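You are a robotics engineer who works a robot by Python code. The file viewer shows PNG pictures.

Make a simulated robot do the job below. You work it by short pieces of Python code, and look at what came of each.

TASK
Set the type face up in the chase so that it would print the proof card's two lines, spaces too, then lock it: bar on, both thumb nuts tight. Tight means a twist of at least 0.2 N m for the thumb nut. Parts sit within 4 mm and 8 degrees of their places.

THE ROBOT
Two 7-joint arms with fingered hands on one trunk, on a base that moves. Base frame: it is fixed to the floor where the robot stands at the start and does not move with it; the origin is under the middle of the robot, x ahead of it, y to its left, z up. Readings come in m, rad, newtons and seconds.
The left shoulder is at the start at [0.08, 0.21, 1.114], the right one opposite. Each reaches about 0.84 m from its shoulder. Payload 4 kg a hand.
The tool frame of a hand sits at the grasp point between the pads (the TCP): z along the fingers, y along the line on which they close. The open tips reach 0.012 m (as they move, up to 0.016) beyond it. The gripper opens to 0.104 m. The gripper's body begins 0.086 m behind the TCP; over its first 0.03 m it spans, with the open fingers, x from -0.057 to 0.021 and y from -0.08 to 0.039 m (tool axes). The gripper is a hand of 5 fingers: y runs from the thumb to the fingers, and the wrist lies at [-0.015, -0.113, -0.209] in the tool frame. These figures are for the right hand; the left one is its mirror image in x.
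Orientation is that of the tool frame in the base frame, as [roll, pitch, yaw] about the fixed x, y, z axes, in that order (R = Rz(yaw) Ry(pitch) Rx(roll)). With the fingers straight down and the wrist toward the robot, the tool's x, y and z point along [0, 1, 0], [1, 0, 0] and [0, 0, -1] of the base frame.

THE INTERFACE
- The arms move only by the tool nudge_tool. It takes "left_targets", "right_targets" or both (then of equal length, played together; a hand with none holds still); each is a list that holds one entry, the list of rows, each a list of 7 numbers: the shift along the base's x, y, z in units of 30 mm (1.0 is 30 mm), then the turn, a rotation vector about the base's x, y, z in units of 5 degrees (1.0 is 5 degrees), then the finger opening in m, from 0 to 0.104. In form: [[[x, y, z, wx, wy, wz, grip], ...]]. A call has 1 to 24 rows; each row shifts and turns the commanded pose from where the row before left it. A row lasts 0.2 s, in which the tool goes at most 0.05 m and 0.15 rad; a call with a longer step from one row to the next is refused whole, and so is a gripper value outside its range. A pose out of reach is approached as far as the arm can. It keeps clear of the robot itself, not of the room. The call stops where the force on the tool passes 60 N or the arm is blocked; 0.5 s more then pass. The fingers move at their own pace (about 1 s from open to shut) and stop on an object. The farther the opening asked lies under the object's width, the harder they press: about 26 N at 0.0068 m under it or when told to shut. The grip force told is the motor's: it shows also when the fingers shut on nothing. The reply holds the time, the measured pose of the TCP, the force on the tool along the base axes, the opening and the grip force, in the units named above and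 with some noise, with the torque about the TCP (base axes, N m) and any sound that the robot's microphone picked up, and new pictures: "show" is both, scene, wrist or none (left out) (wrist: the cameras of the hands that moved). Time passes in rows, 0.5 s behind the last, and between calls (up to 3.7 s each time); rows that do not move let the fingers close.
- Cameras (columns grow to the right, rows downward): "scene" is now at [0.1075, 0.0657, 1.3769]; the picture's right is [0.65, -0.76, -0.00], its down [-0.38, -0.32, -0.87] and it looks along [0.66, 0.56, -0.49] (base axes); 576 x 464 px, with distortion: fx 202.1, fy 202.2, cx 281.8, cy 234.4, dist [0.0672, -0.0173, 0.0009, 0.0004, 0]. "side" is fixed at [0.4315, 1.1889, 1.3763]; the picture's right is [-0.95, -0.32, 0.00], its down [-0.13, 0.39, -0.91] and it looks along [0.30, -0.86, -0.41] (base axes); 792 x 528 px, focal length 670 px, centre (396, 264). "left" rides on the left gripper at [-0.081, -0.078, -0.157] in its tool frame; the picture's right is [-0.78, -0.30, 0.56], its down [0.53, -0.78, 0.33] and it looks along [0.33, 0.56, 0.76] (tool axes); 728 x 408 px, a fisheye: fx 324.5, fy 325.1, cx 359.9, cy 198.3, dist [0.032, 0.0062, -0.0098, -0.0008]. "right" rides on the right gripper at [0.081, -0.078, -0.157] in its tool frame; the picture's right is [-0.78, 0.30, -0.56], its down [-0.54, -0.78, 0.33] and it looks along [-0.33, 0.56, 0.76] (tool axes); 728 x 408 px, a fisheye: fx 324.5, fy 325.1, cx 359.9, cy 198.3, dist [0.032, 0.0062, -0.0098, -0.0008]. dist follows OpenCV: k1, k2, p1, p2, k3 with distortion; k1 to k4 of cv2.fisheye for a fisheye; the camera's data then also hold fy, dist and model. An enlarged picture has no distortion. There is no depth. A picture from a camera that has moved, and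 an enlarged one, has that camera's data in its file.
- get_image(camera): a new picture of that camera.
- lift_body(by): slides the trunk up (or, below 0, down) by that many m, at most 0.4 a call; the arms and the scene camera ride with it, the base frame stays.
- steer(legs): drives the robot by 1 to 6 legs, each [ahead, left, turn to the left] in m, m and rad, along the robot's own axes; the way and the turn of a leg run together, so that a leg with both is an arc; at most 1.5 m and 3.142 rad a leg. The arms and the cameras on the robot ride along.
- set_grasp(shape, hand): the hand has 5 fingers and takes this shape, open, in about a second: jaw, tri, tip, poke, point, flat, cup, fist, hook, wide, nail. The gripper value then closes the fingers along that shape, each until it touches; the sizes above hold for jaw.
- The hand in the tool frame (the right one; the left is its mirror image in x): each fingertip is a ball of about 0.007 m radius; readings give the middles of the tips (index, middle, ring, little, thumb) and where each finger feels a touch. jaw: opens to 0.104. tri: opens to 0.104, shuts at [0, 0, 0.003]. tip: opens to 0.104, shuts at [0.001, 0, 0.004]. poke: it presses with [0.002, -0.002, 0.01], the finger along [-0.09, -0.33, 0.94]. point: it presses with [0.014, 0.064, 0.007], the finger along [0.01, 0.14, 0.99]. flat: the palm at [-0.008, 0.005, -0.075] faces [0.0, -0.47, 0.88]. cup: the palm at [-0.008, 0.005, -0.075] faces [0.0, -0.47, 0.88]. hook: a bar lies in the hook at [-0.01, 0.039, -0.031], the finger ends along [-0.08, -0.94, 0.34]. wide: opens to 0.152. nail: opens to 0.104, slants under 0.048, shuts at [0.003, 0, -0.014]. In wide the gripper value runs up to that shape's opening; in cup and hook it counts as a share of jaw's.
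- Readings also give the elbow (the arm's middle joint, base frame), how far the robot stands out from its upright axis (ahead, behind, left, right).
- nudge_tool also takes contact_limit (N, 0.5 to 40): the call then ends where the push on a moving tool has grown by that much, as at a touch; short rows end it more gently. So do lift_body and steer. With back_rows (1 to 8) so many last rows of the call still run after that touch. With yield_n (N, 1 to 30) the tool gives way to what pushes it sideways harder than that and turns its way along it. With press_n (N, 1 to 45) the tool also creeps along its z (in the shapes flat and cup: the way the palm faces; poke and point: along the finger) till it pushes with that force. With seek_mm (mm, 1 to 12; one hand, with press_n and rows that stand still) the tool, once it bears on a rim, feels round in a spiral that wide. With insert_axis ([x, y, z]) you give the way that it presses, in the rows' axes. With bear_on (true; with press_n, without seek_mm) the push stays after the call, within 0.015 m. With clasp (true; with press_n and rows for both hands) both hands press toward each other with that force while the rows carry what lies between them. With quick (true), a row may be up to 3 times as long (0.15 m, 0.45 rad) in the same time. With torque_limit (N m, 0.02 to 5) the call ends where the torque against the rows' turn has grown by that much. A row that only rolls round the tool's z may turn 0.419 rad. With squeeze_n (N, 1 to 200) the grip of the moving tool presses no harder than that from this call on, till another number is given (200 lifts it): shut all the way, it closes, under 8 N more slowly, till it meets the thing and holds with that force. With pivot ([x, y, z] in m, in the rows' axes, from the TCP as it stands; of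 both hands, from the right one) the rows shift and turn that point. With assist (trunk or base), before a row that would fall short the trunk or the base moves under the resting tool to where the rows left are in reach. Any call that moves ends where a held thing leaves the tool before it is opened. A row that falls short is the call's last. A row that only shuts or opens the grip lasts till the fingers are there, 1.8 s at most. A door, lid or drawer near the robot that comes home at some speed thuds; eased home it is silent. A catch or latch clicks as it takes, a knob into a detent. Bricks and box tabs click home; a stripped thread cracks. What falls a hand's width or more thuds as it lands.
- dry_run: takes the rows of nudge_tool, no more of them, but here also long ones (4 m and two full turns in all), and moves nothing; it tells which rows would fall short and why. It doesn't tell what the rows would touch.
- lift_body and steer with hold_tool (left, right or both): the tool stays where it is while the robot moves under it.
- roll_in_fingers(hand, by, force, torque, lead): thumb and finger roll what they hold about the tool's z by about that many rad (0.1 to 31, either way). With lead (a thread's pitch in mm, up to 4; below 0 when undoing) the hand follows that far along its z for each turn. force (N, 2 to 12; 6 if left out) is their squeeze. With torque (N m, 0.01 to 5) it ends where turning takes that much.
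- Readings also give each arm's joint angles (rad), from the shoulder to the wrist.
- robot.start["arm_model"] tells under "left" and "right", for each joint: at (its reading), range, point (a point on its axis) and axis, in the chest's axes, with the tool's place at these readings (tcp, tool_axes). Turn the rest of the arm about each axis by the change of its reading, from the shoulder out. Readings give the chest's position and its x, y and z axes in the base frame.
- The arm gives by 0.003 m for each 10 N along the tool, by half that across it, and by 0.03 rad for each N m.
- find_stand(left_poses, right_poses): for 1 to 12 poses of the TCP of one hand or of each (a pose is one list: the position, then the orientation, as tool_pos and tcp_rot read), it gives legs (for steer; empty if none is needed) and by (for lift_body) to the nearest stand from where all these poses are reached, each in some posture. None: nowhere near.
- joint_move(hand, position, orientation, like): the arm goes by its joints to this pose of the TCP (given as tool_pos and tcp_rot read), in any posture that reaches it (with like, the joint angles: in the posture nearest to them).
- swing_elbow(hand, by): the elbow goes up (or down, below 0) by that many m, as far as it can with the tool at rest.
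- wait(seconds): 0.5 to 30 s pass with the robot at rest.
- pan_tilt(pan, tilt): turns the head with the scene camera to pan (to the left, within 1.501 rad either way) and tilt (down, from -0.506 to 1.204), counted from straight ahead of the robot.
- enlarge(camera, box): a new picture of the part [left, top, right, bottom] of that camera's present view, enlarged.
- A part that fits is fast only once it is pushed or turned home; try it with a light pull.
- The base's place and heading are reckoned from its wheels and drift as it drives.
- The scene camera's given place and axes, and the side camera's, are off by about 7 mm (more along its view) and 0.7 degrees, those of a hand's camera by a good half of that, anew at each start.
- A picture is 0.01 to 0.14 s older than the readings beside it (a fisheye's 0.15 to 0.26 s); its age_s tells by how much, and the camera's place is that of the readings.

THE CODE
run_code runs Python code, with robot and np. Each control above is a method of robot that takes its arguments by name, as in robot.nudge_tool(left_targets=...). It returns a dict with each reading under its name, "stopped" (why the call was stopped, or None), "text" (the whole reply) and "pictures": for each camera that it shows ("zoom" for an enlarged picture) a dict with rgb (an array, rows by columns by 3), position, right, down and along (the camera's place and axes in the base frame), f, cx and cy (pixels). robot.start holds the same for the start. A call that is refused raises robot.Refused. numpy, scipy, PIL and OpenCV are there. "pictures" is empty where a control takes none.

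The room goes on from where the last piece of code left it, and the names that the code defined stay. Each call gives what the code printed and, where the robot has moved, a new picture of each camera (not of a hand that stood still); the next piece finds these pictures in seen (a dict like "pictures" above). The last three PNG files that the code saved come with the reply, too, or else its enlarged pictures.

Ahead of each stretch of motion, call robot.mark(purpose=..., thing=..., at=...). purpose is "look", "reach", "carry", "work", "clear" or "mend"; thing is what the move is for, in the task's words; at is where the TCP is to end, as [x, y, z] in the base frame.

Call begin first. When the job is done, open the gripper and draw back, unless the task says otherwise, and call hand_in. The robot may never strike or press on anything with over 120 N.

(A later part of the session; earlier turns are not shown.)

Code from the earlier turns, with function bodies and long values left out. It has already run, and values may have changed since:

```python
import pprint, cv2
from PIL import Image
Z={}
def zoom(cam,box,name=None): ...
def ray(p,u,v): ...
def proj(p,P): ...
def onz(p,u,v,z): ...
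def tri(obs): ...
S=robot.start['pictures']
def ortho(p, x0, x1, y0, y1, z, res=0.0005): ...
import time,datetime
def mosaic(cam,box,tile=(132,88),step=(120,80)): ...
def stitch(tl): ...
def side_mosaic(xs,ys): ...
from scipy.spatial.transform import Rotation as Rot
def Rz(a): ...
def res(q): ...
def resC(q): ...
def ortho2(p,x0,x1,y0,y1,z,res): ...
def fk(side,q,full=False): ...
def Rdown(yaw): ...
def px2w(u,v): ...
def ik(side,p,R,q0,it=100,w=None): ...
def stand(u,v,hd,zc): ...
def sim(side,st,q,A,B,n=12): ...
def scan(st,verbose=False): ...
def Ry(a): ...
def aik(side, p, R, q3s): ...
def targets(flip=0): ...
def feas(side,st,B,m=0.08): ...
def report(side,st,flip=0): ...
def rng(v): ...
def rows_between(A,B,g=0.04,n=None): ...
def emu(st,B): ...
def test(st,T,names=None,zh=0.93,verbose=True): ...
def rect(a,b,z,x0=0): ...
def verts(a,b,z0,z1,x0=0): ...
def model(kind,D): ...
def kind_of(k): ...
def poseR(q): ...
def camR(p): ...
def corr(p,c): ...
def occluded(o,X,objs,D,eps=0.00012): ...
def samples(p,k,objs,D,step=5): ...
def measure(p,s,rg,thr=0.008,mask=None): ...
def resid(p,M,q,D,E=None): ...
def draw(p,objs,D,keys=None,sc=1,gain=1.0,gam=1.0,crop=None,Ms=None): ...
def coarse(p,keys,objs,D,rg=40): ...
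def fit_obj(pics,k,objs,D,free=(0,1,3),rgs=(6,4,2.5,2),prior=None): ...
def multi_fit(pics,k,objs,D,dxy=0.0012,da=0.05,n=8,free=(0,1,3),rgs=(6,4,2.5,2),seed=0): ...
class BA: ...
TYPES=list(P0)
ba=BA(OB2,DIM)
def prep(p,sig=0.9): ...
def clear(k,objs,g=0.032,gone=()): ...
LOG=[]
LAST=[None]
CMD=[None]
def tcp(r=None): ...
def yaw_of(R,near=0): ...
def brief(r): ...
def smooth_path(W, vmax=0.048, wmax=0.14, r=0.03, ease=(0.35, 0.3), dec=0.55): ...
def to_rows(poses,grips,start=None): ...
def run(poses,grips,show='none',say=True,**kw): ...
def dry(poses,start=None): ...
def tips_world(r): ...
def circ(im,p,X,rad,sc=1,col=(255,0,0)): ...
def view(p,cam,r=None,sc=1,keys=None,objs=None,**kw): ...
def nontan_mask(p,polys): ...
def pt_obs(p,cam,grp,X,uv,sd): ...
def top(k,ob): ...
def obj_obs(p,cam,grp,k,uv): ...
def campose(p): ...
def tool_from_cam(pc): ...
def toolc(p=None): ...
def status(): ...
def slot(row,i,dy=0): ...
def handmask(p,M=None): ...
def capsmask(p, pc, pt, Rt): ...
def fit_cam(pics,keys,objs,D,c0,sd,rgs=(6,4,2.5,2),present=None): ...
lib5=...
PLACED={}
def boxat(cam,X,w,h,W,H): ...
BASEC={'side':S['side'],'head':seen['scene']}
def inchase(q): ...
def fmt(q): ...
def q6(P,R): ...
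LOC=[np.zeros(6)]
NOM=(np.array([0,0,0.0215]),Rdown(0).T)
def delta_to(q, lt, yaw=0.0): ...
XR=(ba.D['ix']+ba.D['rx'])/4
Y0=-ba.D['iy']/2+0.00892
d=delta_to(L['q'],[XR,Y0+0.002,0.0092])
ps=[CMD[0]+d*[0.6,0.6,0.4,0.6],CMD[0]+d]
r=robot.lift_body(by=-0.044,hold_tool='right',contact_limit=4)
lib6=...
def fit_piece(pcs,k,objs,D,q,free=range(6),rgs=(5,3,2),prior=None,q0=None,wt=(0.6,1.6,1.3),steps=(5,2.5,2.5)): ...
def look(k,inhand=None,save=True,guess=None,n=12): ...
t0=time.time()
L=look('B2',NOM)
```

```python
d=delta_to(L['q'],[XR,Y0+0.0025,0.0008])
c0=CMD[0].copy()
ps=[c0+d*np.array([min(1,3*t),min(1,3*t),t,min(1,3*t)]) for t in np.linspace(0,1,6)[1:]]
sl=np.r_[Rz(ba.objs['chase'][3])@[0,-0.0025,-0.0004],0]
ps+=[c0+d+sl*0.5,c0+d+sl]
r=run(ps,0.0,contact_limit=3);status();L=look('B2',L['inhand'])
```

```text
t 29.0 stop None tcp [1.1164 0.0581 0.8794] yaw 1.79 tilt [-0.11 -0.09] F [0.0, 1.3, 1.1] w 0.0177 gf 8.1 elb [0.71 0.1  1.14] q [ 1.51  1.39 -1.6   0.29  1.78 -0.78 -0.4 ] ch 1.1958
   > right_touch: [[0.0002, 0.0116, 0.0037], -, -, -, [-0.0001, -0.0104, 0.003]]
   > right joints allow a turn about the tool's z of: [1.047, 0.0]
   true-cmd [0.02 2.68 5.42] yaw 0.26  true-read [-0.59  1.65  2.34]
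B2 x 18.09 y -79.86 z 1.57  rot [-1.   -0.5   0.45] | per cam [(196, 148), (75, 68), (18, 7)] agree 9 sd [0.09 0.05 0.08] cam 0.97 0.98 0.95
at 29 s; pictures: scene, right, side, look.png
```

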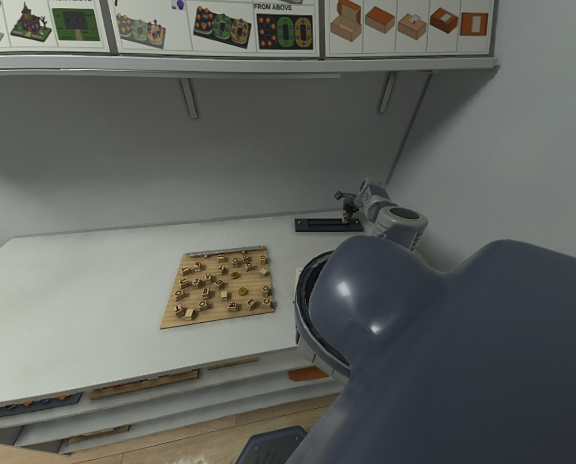

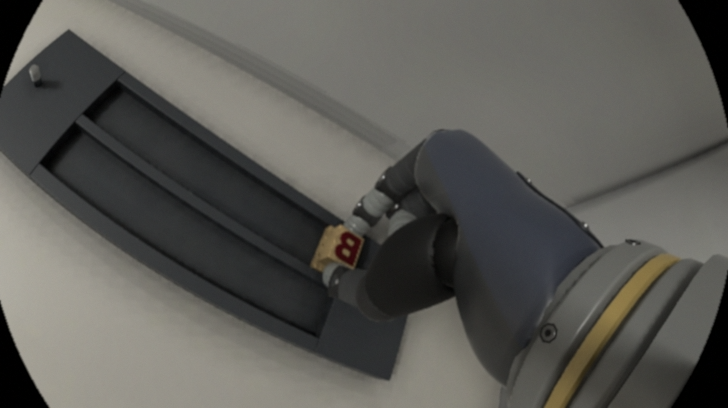

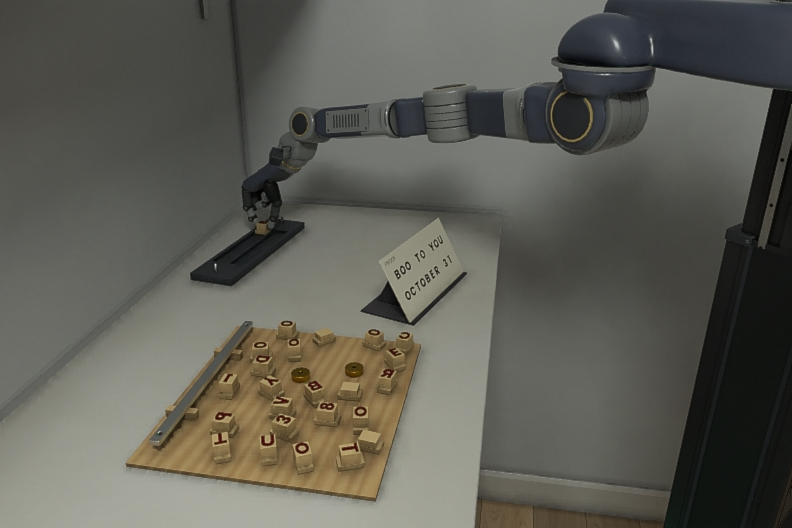

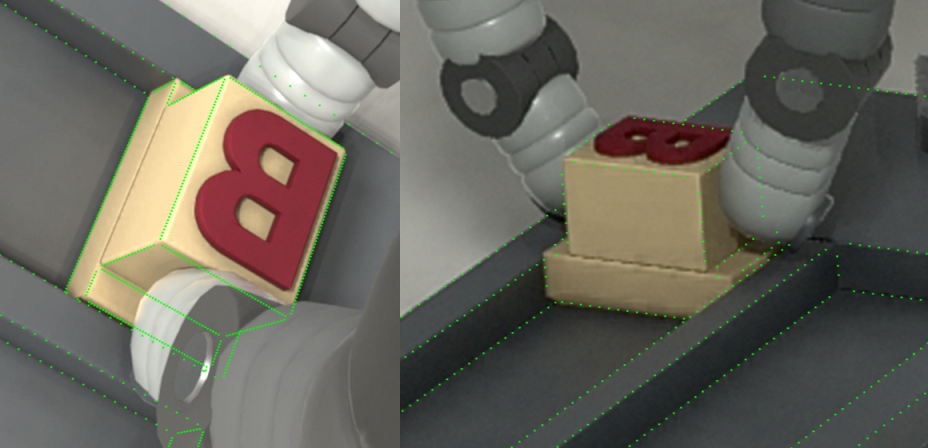

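```python
w=robot.wait(seconds=1.0);LAST[0]=w;print(w['right_mean force'],w['right_moment'],w['right_tool_pos'],w['right_tcp_rot'],w['right_fingertips'],w['right_joint angles'])
for l in LOG[-3:]: print(l['cmd'],l['r']['right_tool_pos'],l['r']['right_joint angles'],l['r']['right_fingertips'][0],l['r']['right_fingertips'][4])
p=L['pcs'];o2={'chase':ba.objs['chase'],'B2':L['q']}
u,v=proj(p[2],L['q'][:3])[0]
a=draw(p[2],o2,ba.D,sc=8,gain=1.3,gam=0.7,crop=[u-45,v-50,u+45,v+30]);b=draw(p[2],o2,ba.D,keys=[],sc=8,gain=1.3,gam=0.7,crop=[u-45,v-50,u+45,v+30])
Image.fromarray(np.hstack([a,b])).save('a.png')
```

```text
[0.09, 1.12, 1.81] [0.03, 0.01, 0.01] [1.1163, 0.058, 0.8794] [3.14, 0.002, 1.602] [[-0.0003, 0.0157, 0.0042], [-0.0085, -0.002, -0.0589], [-0.0249, -0.0049, -0.0654], [-0.0368, -0.0054, -0.07], [-0.0002, -0.0148, 0.0029]] [1.508, 1.391, -1.599, 0.291, 1.785, -0.778, -0.403]
[1.1139 0.0652 0.8925 0.0272] [1.1148, 0.0631, 0.8947] [1.492, 1.347, -1.62, 0.276, 1.798, -0.728, -0.403] [-0.0003, 0.0157, 0.0042] [0.0002, -0.0147, 0.003]
[1.1158 0.0598 0.886  0.0319] [1.1153, 0.0594, 0.8878] [1.454, 1.332, -1.578, 0.183, 1.831, -0.74, -0.496] [-0.0003, 0.0157, 0.0042] [0.0002, -0.0147, 0.003]
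[1.1158 0.0571 0.8763 0.0291] [1.1164, 0.0581, 0.8794] [1.508, 1.391, -1.599, 0.291, 1.785, -0.778, -0.403] [-0.0003, 0.0157, 0.0042] [-0.0001, -0.0161, 0.0029]
at 30 s; pictures: scene, side, a.png
```

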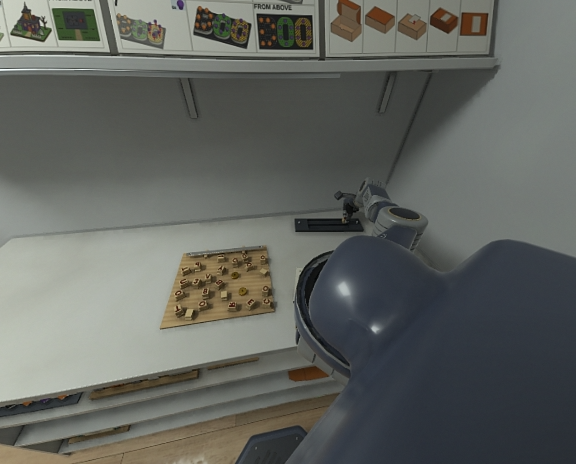

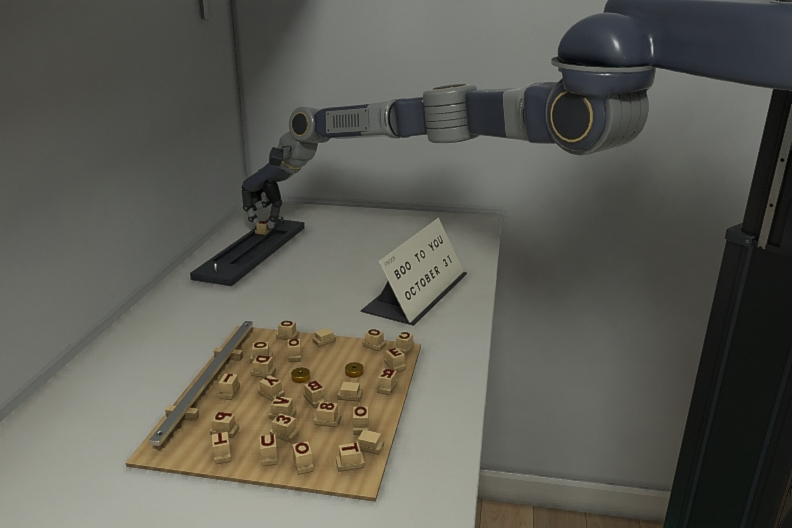

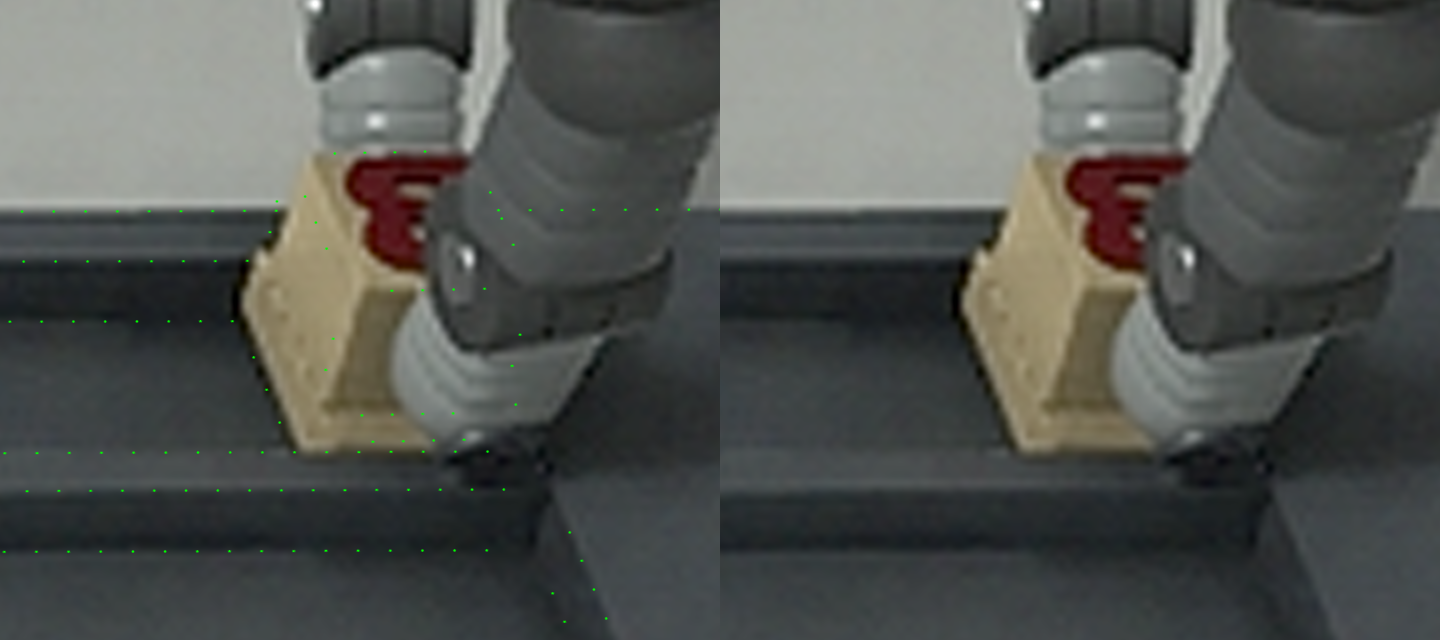

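```python
RC=Rz(ba.objs['chase'][3])
def cv(x,y,z,a=0): return np.r_[RC@np.array([x,y,z])/1000,np.radians(a)]
c0=CMD[0].copy()
r=run([c0+cv(0,-1.4,0.6),c0+cv(0,-2.8,0.6)]+[c0+cv(0,-2.8,0.6)]*2,0.0,contact_limit=3);print(r.get('right_mean force'));status();L=look('B2',L['inhand'])
```

```text
t 30.9 stop None tcp [1.1161 0.0547 0.8804] yaw 1.90 tilt [-0.05 -0.09] F [0.8, 1.6, 2.8] w 0.0181 gf 8.2 elb [0.71 0.09 1.14] q [ 1.5   1.39 -1.59  0.27  1.79 -0.78 -0.42] ch 1.1958
   > right_mean force: [0.5, 1.53, 2.02]
   > right_touch: [[0.0006, 0.0114, 0.0045], -, -, -, [-0.0004, -0.0102, 0.0032]]
   > right joints allow a turn about the tool's z of: [1.047, -0.175]
[0.5, 1.53, 2.02]
   true-cmd [-0.15  2.1   4.21] yaw 0.32  true-read [-0.38  1.67  0.73]
B2 x 19.30 y -84.44 z 1.62  rot [-1.69 -0.59  0.3 ] | per cam [(149, 119), (69, 61), (11, 7)] agree 5 sd [0.11 0.05 0.09] cam 0.94 0.99 0.94
at 31 s; pictures: scene, side, look.png
```

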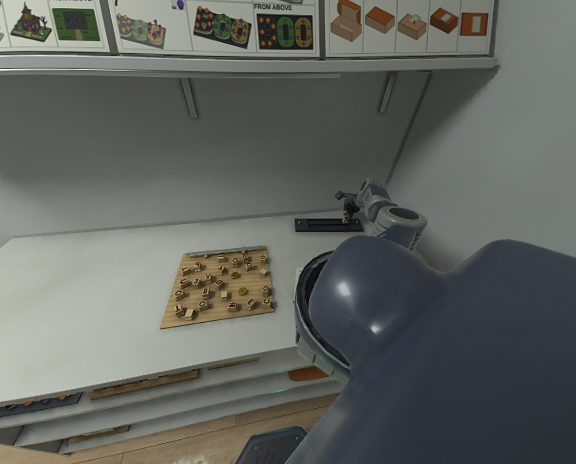

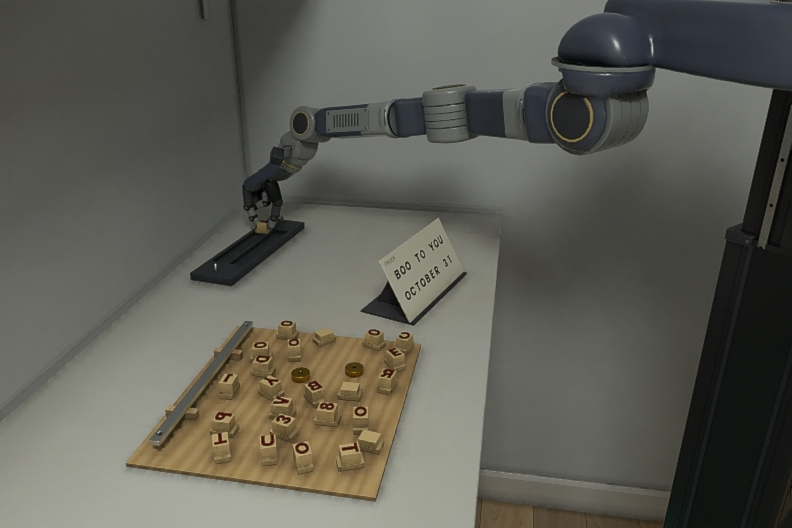

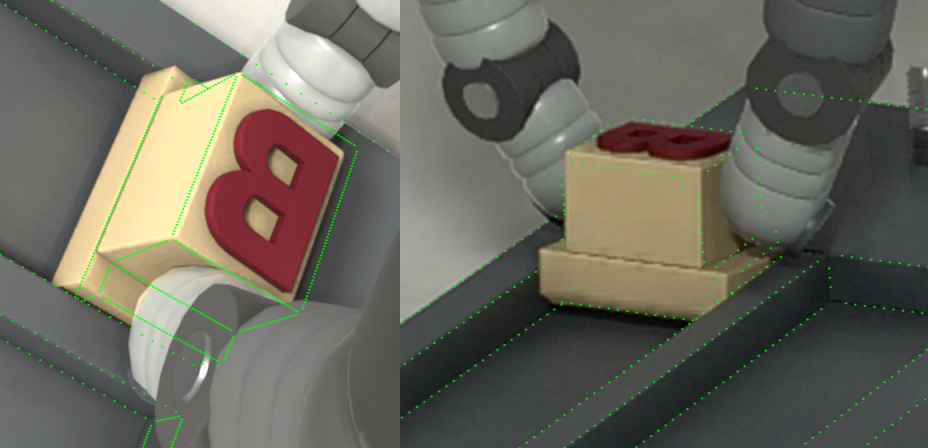

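```python
def corners(q):
    D=ba.D;c=ba.objs['chase'];P=np.array([[sx*D['L']/2,sy*D['W']/2,0] for sx in(1,-1) for sy in(1,-1)])@poseR(q).T+q[:3]
    l=(P-c[:3])@Rz(c[3]);l[:,2]-=D['h1'];return np.round(l*1000,2)
def rolled(inh,deg,piv=0.0037):
    R=Rot.from_rotvec([0,np.radians(deg),0]).as_matrix();c=np.array([0,0,piv]);return (c+R@(inh[0]-c),R@inh[1])
L=look('B2',rolled(NOM,9));print(corners(L['q']),L['inhand'][0])
zoom('side',[236,205,302,249])
```

```text
B2 x 18.51 y -80.35 z 1.96  rot [ 6.96 -0.25  0.12] | per cam [(227, 195), (82, 51), (17, 4)] agree 5 sd [0.08 0.05 0.08] cam 0.94 1.0 0.96
[[ 33.58 -71.47   3.1 ]
 [ 33.62 -89.18   0.94]
 [  3.41 -71.52   2.97]
 [  3.45 -89.23   0.81]] [0.0037 0.0005 0.0203]
at 31 s; pictures: look.png
```

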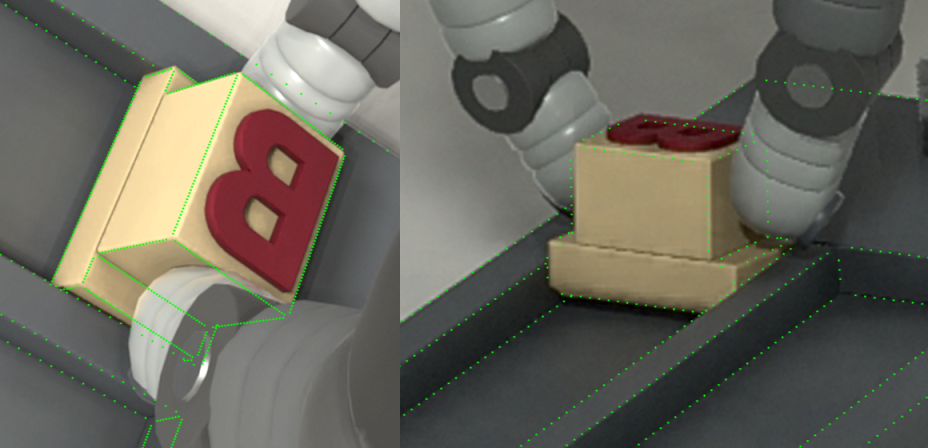

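```python
lib7=r'''
GONE=set()
OFF=[np.array([-0.0008,0.0015,-0.0028,0])]
def route(a,b):
    # a via point that keeps the hand clear of the proof card
    a=np.array(a);b=np.array(b);t=(0.31-a[1])/(b[1]-a[1]);v=a+(b-a)*t
    v[0]=max(v[0],0.90);v[2]=0.975;return v
def unwrapk(k,flip=False):
    a=ba.objs[k][3]+(np.pi if flip else 0);a=(a+np.radians(110))%(2*np.pi)-np.radians(110);return a
def grasp_pose(k,hc,flip=False,dy=0.0):
    q=ba.objs[k];a=unwrapk(k,flip);return np.r_[q[:2]+dy*np.array([np.cos(a),np.sin(a)]),q[2]+0.0003+hc+0.0036,a]
def look_tray(k,save=True):
    raw=robot.get_image(camera='right')['pictures']['right']
    p=handmask(prep(zoom('right',[190,130,420,380])));cl=handmask(prep(zoom('right',[270,190,400,320])))
    pres=[j for j in TYPES if j not in GONE];ob={j:ba.objs[j] for j in pres}
    near=[j for j in pres if np.linalg.norm(ob[j][:2]-ob[k][:2])<0.14]
    c=ba.cam['hand'].copy();d,sc=coarse(corr(p,c),near,ob,ba.D,rg=18);c[3:5]+=np.array([d[1],-d[0]])/p['f']*0.3;c[:2]-=d/p['f']*0.23*0.7
    ob['tray']=ba.objs['tray']
    c,info=fit_cam([p,cl],near+['tray'],ob,ba.D,c,[0.002]*3+[0.003]*3,rgs=(6,4,2.5,2))
    q,i2=fit_obj([corr(cl,c)],k,ob,ba.D,rgs=(6,4,2.5));dq=q-ob[k]
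    pt,Rt=tool_from_cam(corr(raw,c));tr=np.r_[pt,yaw_of(Rt,CMD[0][3])]
    print('tray look',info,'piece moved',np.round(dq[:2]*1000,2),round(np.degrees(dq[3]),1),i2['inl'],i2['n'],'true-cmd',np.round((tr-CMD[0])[:3]*1000,2),round(np.degrees(tr[3]-CMD[0][3]),2))
    if save: Image.fromarray(cv2.resize(draw(corr(cl,c),ob,ba.D,keys=near),None,fx=0.6,fy=0.6,interpolation=cv2.INTER_AREA)).save('tray.png')
    return tr,info,dq
def go_hover(k,hc,g=0.034,flip=False,dy=0.0,rel=0.030,name=None,extra=None):
    gp=grasp_pose(k,hc,flip,dy);hov=gp+OFF[0];hov[2]=ba.objs[k][2]+0.040+OFF[0][2]
    c0=CMD[0].copy();up=c0+[0,0,0.06,0]
    W=[c0,up,route(up,hov),hov+[0,0,0.05,0],hov]
    big=abs(hov[3]-c0[3])>2.0
    ps=smooth_path(W,r=[0.03,0.1,0.035],wmax=0.2 if big else 0.14,ease=(0.25,0.3));t=dry(ps)
    if not t.startswith('every'): raise RuntimeError(t)
    robot.mark(purpose='reach',thing=name or 'type '+k[0],at=[float(x) for x in gp[:3]])
    gs=[rel,rel]+[g]*(len(ps)-2)
    return run(ps,gs,**({'quick':True} if big else {})),gp
def release(g,name):
    robot.mark(purpose='clear',thing=name,at=[float(x) for x in CMD[0][:3]])
    return run([CMD[0].copy()],g)
'''
open('lib7.py','w').write(lib7);exec(lib7)
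r=release(0.030,'type B');GONE.add('B2');PLACED['B2']=slot(1,0,0.002)+[0,0,0.0009,0]
r,gp=go_hover('O2',0.0175);tr,info,dq=look_tray('O2');print(gp,tr)
sd=prep(zoom('side',[182,205,314,293]));ob=dict(PLACED,chase=ba.objs['chase']);pc=corr(sd,ba.cam['side'])
Image.fromarray(draw(pc,ob,ba.D,sc=3,gain=1.3,gam=0.75,crop=[380,90,600,230])).save('a.png')
```

```text
t 32.2 stop None tcp [1.114  0.0546 0.8778] yaw 1.79 tilt [-0.12  0.03] F [-0.5, 0.7, 0.1] w 0.0296 gf 0.1 elb [0.71 0.09 1.14] q [ 1.5   1.39 -1.59  0.27  1.79 -0.78 -0.42] ch 1.1958
   > right_mean force: [0.17, 0.47, 0.78]
   > right joints allow a turn about the tool's z of: [1.047, -0.175]
t 36.4 stop None tcp [0.8688 0.4185 0.8948] yaw 6.54 tilt [-0.07  0.14] F [0.1, 0.0, -0.2] w 0.0339 gf 0.0 elb [0.72 0.11 1.21] q [ 1.44  1.6  -1.94  1.86  0.78 -1.11  1.57] ch 1.1959
   > right joints allow a turn about the tool's z of: [2.094, -0.698]
tray look {'n': 883, 'inl': 0.81, 'med': 0.38} piece moved [-0.03 -0.01] -0.3 140 208 true-cmd [1.18 0.66 2.83] 0.01
[0.8685 0.4176 0.8788 0.1149] [0.8689 0.4198 0.8974 0.115 ]
at 36 s; pictures: scene, right, side, tray.png, a.png
```

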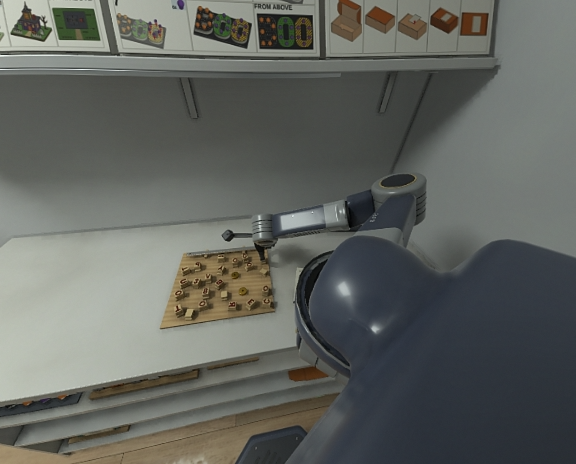

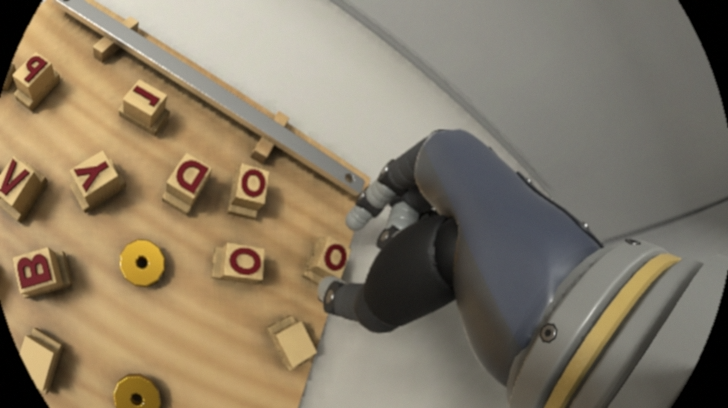

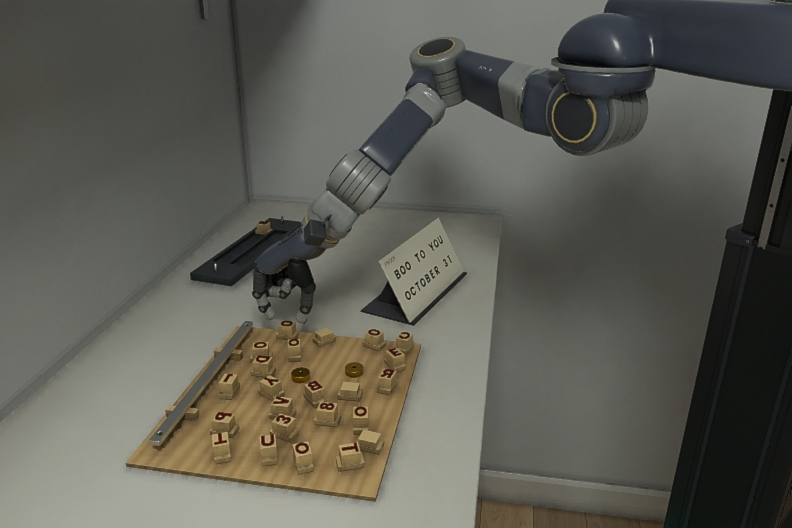

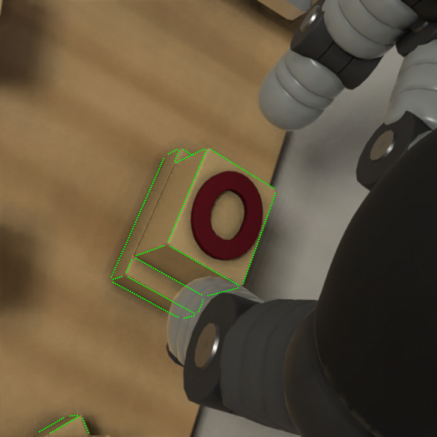

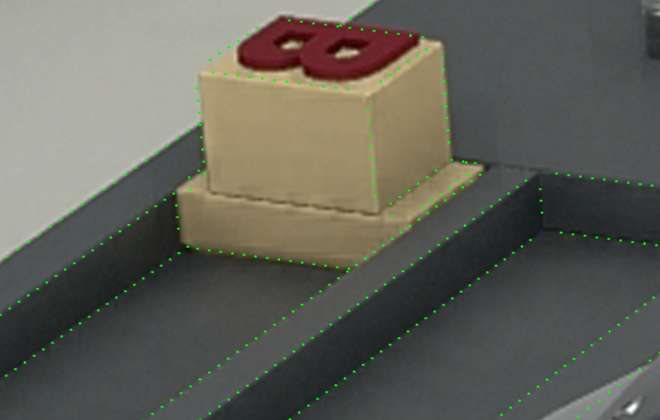

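```python
lib8=r'''
OFFC=[np.array([0.0,0.0,0.0,0.0])]
ZF=0.0008
def pick(k,gp,tr,g=0.034,sq=8,name=None):
    tg=CMD[0]+gp-tr;d=tg-CMD[0];c0=CMD[0].copy()
    ps=[c0+d*np.array([a,a,b,a]) for a,b in[(0.8,0.25),(1,0.6),(1,0.87),(1,1)]]
    robot.mark(purpose='reach',thing=name or 'type '+k[0],at=[float(x) for x in gp[:3]])
    r=run(ps+[tg],[g]*4+[0.0],squeeze_n=sq)
    GONE.add(k);return r
def carry(k,lt,hc,name=None):
    # lt: where the middle of the foot's underside is to hover, chase frame
    c=ba.objs['chase'];P=c[:3]+Rz(c[3])@(np.array(lt)+[0,0,ba.D['h1']+hc+0.0036])
    hov=np.r_[P,c[3]]+OFFC[0];c0=CMD[0].copy();up=c0+[0,0,0.06,0]
    W=[c0,up,route(up,hov),hov+[0,0,0.055,0],hov];big=abs(hov[3]-c0[3])>2.0
    ps=smooth_path(W,r=[0.03,0.1,0.03],wmax=0.2 if big else 0.14,ease=(0.25,0.22));t=dry(ps)
    if not t.startswith('every'): raise RuntimeError(t)
    robot.mark(purpose='carry',thing=(name or 'type '+k[0])+' into the chase',at=[float(x) for x in P-[0,0,lt[2]]])
    return run(ps,0.0,**({'quick':True} if big else {}))
def nom(hc): return (np.array([0,0,hc+0.0036]),Rdown(0).T)
def survey(keys,save=True,rg=(6,4,2.5,2)):
    # placed pieces as the side and head cameras see them
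    D=ba.D;ob=dict(PLACED,chase=ba.objs['chase'])
    sd=prep(zoom('side',[182,200,314,288]));hd=prep(zoom('scene',[282,190,378,267]))
    ch,i2=fit_cam([hd],['chase'],ob,D,ba.cam['head'],[0.0005]*3+[0.002]*3,rgs=(3,2))
    cs,i3=fit_cam([sd],['chase'],ob,D,ba.cam['side'],[0.0002]*3+[0.0005]*3,rgs=(3,2))
    pcs=[corr(sd,cs),corr(hd,ch)]
    for k in keys:
        best=None;q0=np.r_[PLACED[k][:4],0,0]
        for dy in(0,-0.0015,0.0015,0.003):
            qq=q0.copy();qq[1]+=dy
            a=fit_piece(pcs,k,ob,D,qq,rgs=(4,3,2),prior=[0.0006,0.004,0.001,0.02,0.03,0.02],q0=q0,wt=(1.5,1.5),steps=(2.5,2))
            if best is None or a[1]['score']>best[1]['score']: best=a
        PLACED[k]=ob[k]=best[0];print('  placed',k,fmt(best[0]),best[1]['per'])
    if save:
        u,v=proj(pcs[0],PLACED[keys[-1]][:3]+[0,0,0.01])[0];u=np.clip(u+20,120,670);v=np.clip(v-10,80,445)
        a=draw(pcs[0],ob,D,sc=2,gain=1.3,gam=0.75,crop=[u-120,v-80,u+120,v+80],keys=keys[-1:])
        b=draw(pcs[1],ob,D,sc=2,gain=1.3,gam=0.75,crop=[130,110,430,270],keys=[])
        Image.fromarray(np.hstack([cv2.resize(a,(480,320)),cv2.resize(b,(600,320))])).save('survey.png')
    return pcs
def ych(k): return inchase(PLACED[k])[0][1]
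WP=0.01785
'''
open('lib8.py','w').write(lib8);exec(lib8)
print({k:np.round(v,4) for k,v in zip('abc',[LOG[2]['cmd'],LOG[2]['r']['right_tool_pos']])})
OFFC[0]=np.array([0.0007,-0.0015,-0.003,0.002])
r=pick('O2',gp,tr);print(r['right_fingertips'])
assert 0.015<r['right_gripper_width']<0.022
lt=[XR,ych('B2')+WP+0.005,0.014];r=carry('O2',lt,0.0175);print(lt);L=look('O2',nom(0.0175));print(L['inhand'][0])
```

```text
{'a': array([1.1139, 0.0652, 0.8925, 0.0272]), 'b': array([1.1148, 0.0631, 0.8947])}
t 39.0 stop None tcp [0.8672 0.4164 0.8775] yaw 6.54 tilt [-0.07  0.14] F [-0.5, 1.3, 0.6] w 0.0185 gf 8.2 elb [0.73 0.11 1.2 ] q [ 1.44  1.56 -1.99  1.85  0.73 -1.09  1.6 ] ch 1.1959
   > right_touch: [[0.0006, 0.0102, 0.0041], -, -, -, [-0.0005, -0.0123, 0.003]]
   > right joints allow a turn about the tool's z of: [2.094, -0.698]
[[0.0005, 0.0151, 0.0037], [-0.0081, -0.0034, -0.053], [-0.0237, -0.0076, -0.0602], [-0.0362, -0.0082, -0.0659], [-0.0002, -0.0168, 0.0034]]
t 43.0 stop None tcp [1.1163 0.0821 0.8927] yaw 1.62 tilt [-0.23 -0.04] F [-0.1, 0.5, 0.0] w 0.0185 gf 7.5 elb [0.7  0.08 1.15] q [ 1.55  1.42 -1.62  0.45  1.69 -0.78 -0.23] ch 1.1936
   > right_touch: [[0.0011, 0.0099, 0.0039], -, -, -, [0.0006, -0.0123, 0.0028]]
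   > right joints allow a turn about the tool's z of: [1.047, -0.175]
[np.float64(0.018315158879525385), np.float64(-0.057627752521241964), 0.014]
O2 x 17.70 y -56.57 z 14.44  rot [-1.23 -1.03 -0.29] | per cam [(244, 190), (104, 88), (26, 10)] agree 7 sd [0.08 0.04 0.07] cam 0.91 0.94 0.95
[ 0.0009 -0.0012  0.02  ]
at 43 s; pictures: scene, right, side, look.png
```

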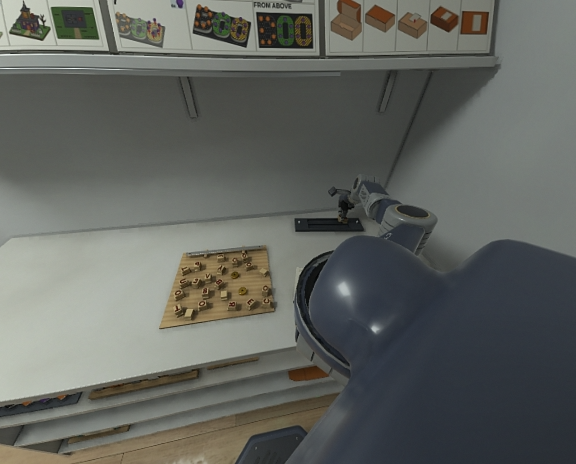

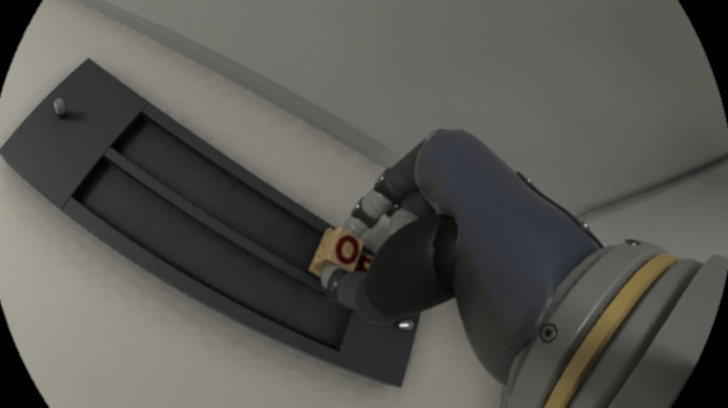

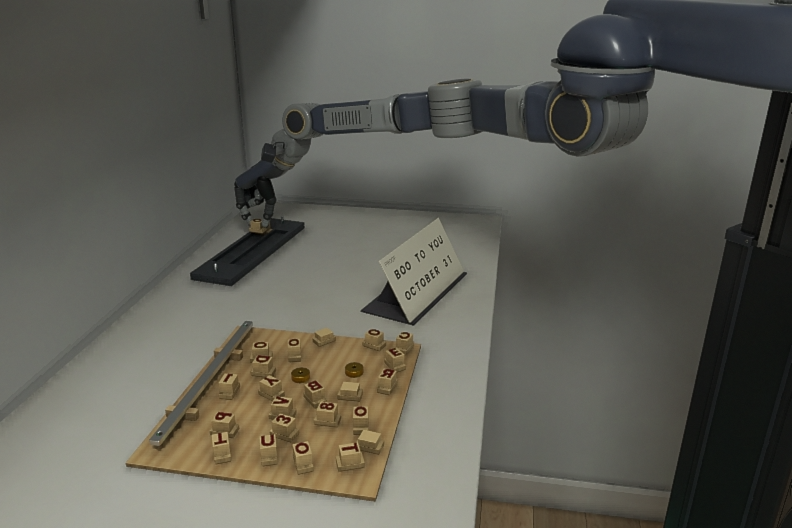

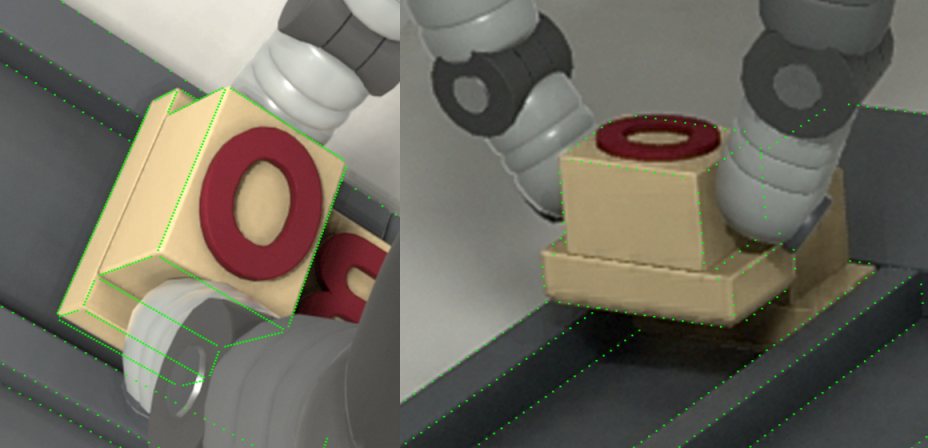

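```python
def insert(k,L,xt,yt,zin=0.0035,zend=0.0028,gap=0.0035,over=0.002,lim=2.5):
    l,R=inchase(L['q']);ym=min(l[1],max(yt+gap,l[1]-0.002)) if l[1]>yt+0.001 else yt+0.001
    d=delta_to(L['q'],[xt,ym,zin]);c0=CMD[0].copy();n=max(3,int(np.ceil(-d[2]/0.003)))
    ps=[c0+d*np.array([min(1,2.5*t),min(1,1.2*t),t,min(1,2.5*t)]) for t in np.linspace(0,1,n+1)[1:]]
    sl=cv(0,(yt-over-ym)*1000,(zend-zin)*1000);m=max(2,int(np.ceil(np.linalg.norm(sl[:3])/0.002)))
    ps+=[c0+d+sl*t for t in np.linspace(0,1,m+1)[1:]]
    return run(ps,0.0,contact_limit=lim)
r=insert('O2',L,XR+0.0001,Y0+WP);L=look('O2',L['inhand'])
```

```text
t 45.4 stop stopped in row 9 (right hand): the force on the tool changed by as much as was asked; the commanded pose now lies on the row's line, as far along as the tool got tcp [1.1162 0.0737 0.8822] yaw 2.25 tilt [-0.29  0.08] F [-0.3, 1.5, -0.1] w 0.0185 gf 7.7 elb [0.71 0.09 1.14] q [ 1.52  1.4  -1.58  0.37  1.71 -0.78 -0.32] ch 1.1936
   > right_touch: [[0.001, 0.0098, 0.0043], -, -, -, [0.0015, -0.0123, 0.0025]]
   > right joints allow a turn about the tool's z of: [1.047, -0.175]
   > stopped in row 9 (right hand): the force on the tool changed by as much as was asked; the commanded pose now lies on the row's line, as far along as the tool got
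O2 x 18.67 y -64.13 z 4.66  rot [ 1.93 -0.67  0.29] | per cam [(252, 214), (85, 73), (21, 21)] agree 2 sd [0.08 0.05 0.08] cam 0.95 0.93 0.95
at 45 s; pictures: scene, right, side, look.png
```

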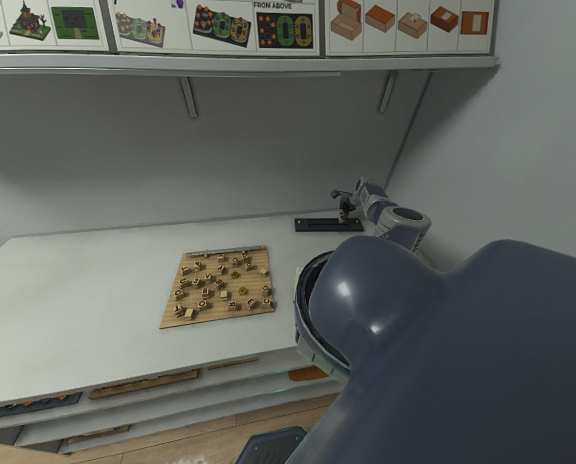

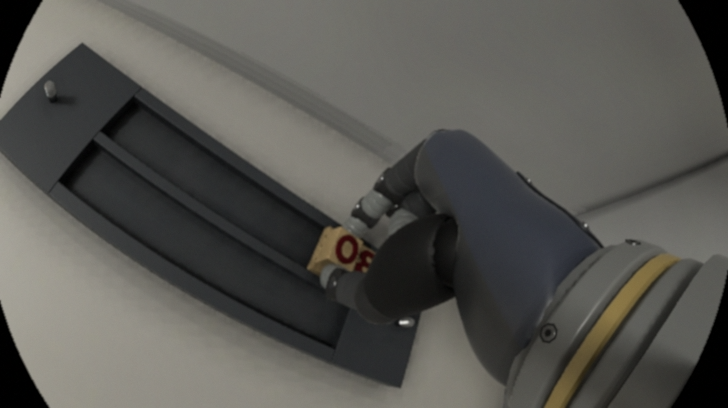

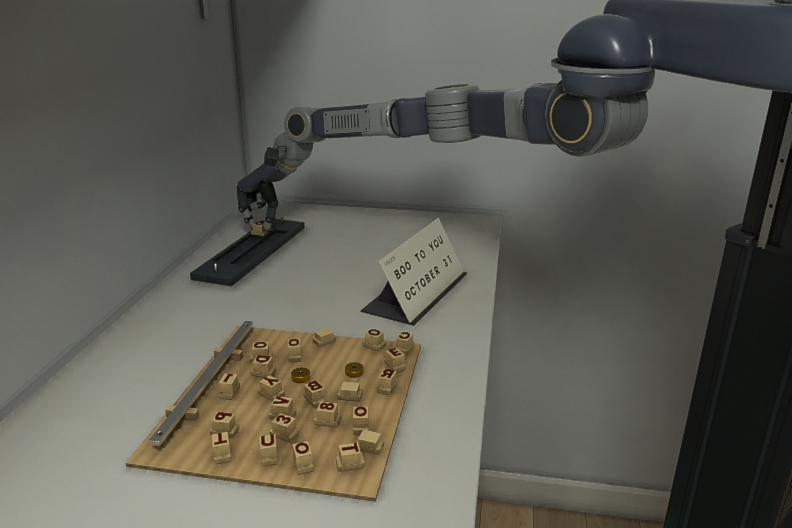

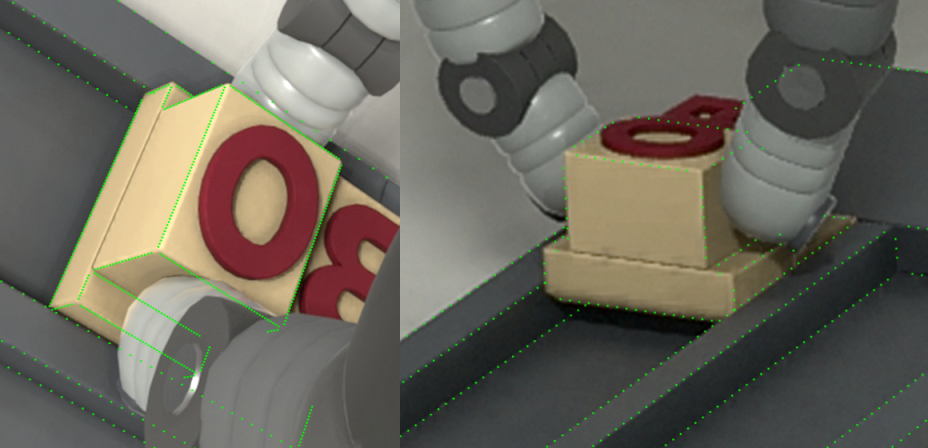

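```python
def cmd_probe():
    out=[]
    for j in range(5):
        s=(j-2)*0.0002;t=robot.dry_run(right_targets=[[[s/0.03]*3+[0,0,0,0.03]]])
        f=np.array([v for k,v in t.items() if 'fingertips' in k][0]);out.append(f-s)
    return np.mean(out,0)
f=cmd_probe();tw=np.array(LAST[0]['right_fingertips']);est=LOG[-2]['cmd']+cv(0.7,-8.5,-11.5,0.29)
print(f[[0,4]],(f-tw@Rdown(est[3]).T),est,CMD[0])
CMD[0]=est
def run(poses,grips,show='none',say=True,**kw):
    poses=np.atleast_2d(np.array(poses,float));rows=to_rows(poses,grips);start=CMD[0].copy()
    n=len(rows);parts=[rows] if n<=24 else [rows[:n//2],rows[n//2:]];i=0
    for part in parts:
        r=robot.nudge_tool(right_targets=[part],show=show,**kw);LAST[0]=r
        if r['stopped']:
            import re
            m=re.search(r'row (\d+)',r['stopped']);j=i+(int(m.group(1))-1 if m else len(part)-1)
            a=poses[j-1] if j>0 else start;CMD[0]=a*0.7+poses[j]*0.3;r['row']=j;r['rows']=n;break
        i+=len(part);CMD[0]=poses[i-1].copy()
    LOG.append(dict(cmd=CMD[0].copy(),poses=poses,r={k:v for k,v in r.items() if k!='pictures'}))
    if say: brief(r)
    return r
def setdown(k,L,name=None,g=0.030,zrel=0.0016,back=0.0004):
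    l,R=inchase(L['q']);dz=min(0,zrel-l[2]);c=CMD[0]+cv(0,back*1000,dz*1000)
    robot.mark(purpose='carry',thing=(name or 'type '+k[0])+' into the chase',at=[float(x) for x in c[:3]])
    r=run([c,c],[0.0,g]);PLACED[k]=np.r_[L['q'][:2],slot(1,0)[2]+ZF,ba.objs['chase'][3]];return r
r=setdown('O2',L)
r,gp=go_hover('O1',0.0175);tr,info,dq=look_tray('O1');print(gp,tr);survey(['B2','O2']);
```

```text
[[1.1314 0.0762 0.8778]
 [1.0996 0.075  0.8788]] [[1.1163 0.0751 0.8815]
 [1.1161 0.0752 0.8817]
 [1.1159 0.0751 0.8814]
 [1.1161 0.0744 0.882 ]
 [1.1165 0.0747 0.8821]] [1.1175 0.0734 0.8802 0.0371] [1.1162 0.0737 0.8822 0.0392]
t 47.1 stop None tcp [1.1175 0.0742 0.8797] yaw 2.25 tilt [-0.29  0.08] F [0.5, 0.0, 0.6] w 0.0293 gf 0.1 elb [0.71 0.09 1.14] q [ 1.52  1.39 -1.58  0.36  1.71 -0.78 -0.33] ch 1.1936
   > right joints allow a turn about the tool's z of: [1.047, -0.175]
t 51.4 stop None tcp [0.8732 0.4899 0.8953] yaw 25.57 tilt [-0.19 -0.13] F [-0.1, -0.3, -0.2] w 0.0327 gf 0.1 elb [0.74 0.15 1.2 ] q [ 1.31  1.58 -1.9   1.74  0.87 -0.94  1.25] ch 1.1934
   > right joints allow a turn about the tool's z of: [2.443, -0.524]
tray look {'n': 1122, 'inl': 0.85, 'med': 0.37} piece moved [0.04 0.09] 0.5 143 181 true-cmd [0.07 3.87 3.42] -0.23
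[0.8738 0.4859 0.8788 0.4533] [0.8731 0.4913 0.898  0.4493]
  placed B2 x 18.22 y -82.35 z 0.56  rot [-0.57 -0.62  0.17] [(61, 61), (33, 31)]
  placed O2 x 18.44 y -64.95 z 0.77  rot [-1.92 -0.95 -0.4 ] [(130, 122), (21, 21)]
at 51 s; pictures: scene, right, side, tray.png, survey.png
```

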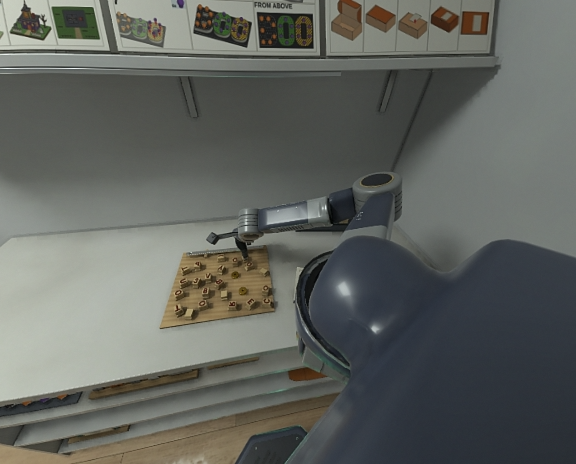

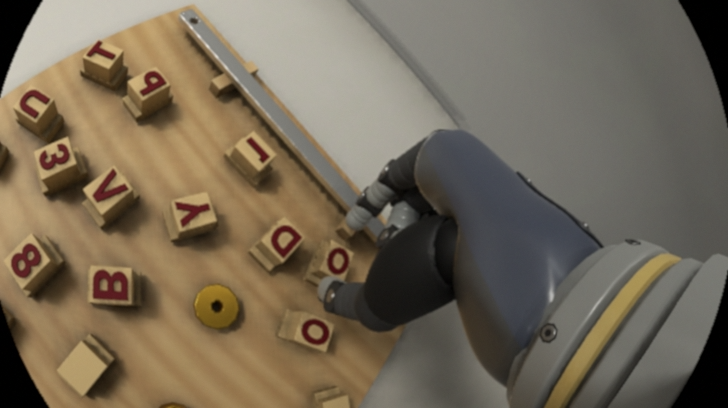

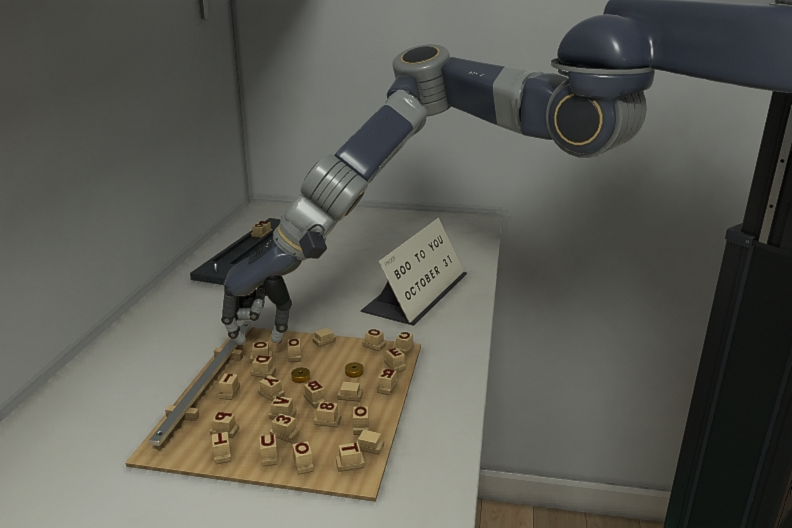

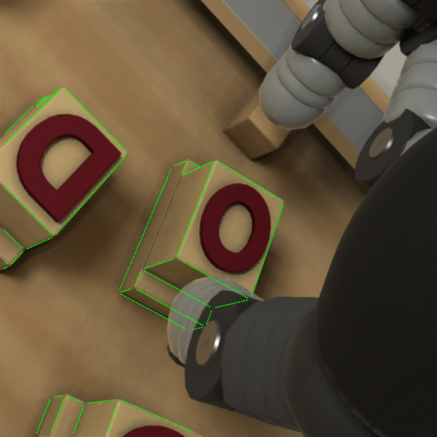

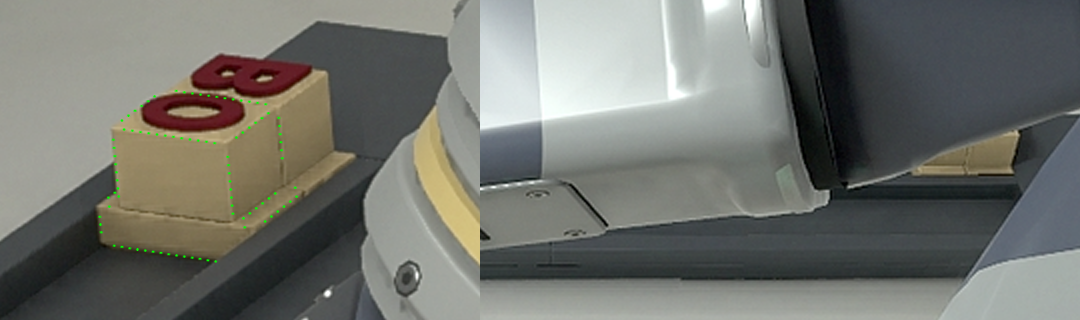

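```python
def sync():
    f=cmd_probe();tw=np.array(LAST[0]['right_fingertips']);p=(f-tw@Rdown(CMD[0][3]).T).mean(0);d=p-CMD[0][:3];CMD[0][:3]=p;return d
d=sync();print('sync',d)
tr0=tr.copy();print('true-cmd',tr-CMD[0])
pS=corr(Z['S'],ba.cam['side'])
blk=[onz(pS,u,v,ba.objs['O1'][2]+0.012) for u,v in[(737,274),(722,296)]];q=ba.objs['O1'];print([((b-q[:3])@Rz(q[3]))[:2] for b in blk])
OFF[0]=np.array([-0.0015,-0.0005,-0.0018,0.002]);OFFC[0]=OFFC[0]+np.r_[d,0]*0.7+[0.0004,-0.0005,0,0.003]
hc=0.0185;gp=grasp_pose('O1',hc)
r=pick('O1',gp,tr,g=0.032);print(r['right_fingertips'])
assert 0.015<r['right_gripper_width']<0.022
lt=[XR,Y0+2*WP+0.005,0.014];r=carry('O1',lt,hc);print(lt);L=look('O1',nom(hc));print(L['inhand'][0])
```

```text
sync [-0.001   0.0011  0.0017]
true-cmd [ 0.0011  0.0027  0.0017 -0.004 ]
[array([ 0.0259, -0.0062]), array([0.0285, 0.0034])]
t 53.8 stop None tcp [0.8739 0.484  0.8792] yaw 26.14 tilt [-0.32  0.01] F [-0.2, 0.2, -0.4] w 0.0177 gf 8.4 elb [0.74 0.14 1.19] q [ 1.33  1.53 -1.93  1.72  0.82 -0.91  1.25] ch 1.1934
   > right_touch: [[0.0008, 0.0108, 0.0036], -, -, -, [-0.0001, -0.011, 0.003]]
   > right joints allow a turn about the tool's z of: [2.443, -0.524]
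[[0.0004, 0.0151, 0.0038], [-0.0082, -0.0031, -0.0522], [-0.0246, -0.0072, -0.0583], [-0.036, -0.0076, -0.0651], [0.0002, -0.0151, 0.0029]]
t 57.9 stop None tcp [1.1164 0.0974 0.8927] yaw 1.84 tilt [-0.18  0.2 ] F [-0.1, -0.8, -0.4] w 0.0172 gf 7.8 elb [0.71 0.09 1.15] q [ 1.54  1.41 -1.62  0.49  1.64 -0.77 -0.17] ch 1.1965
   > right_touch: [[0.0007, 0.0117, 0.0047], -, -, -, [-0.0006, -0.0102, 0.0024]]
   > right joints allow a turn about the tool's z of: [1.222, -0.349]
[np.float64(0.018315158879525385), np.float64(-0.041807752521241984), 0.014]
O1 x 20.24 y -42.90 z 13.30  rot [-0.29  0.48  0.73] | per cam [(228, 167), (105, 87), (27, 13)] agree 7 sd [0.07 0.04 0.07] cam 0.6 0.97 0.95
[0.0006 0.0006 0.0228]
at 58 s; pictures: scene, right, side, look.png
```

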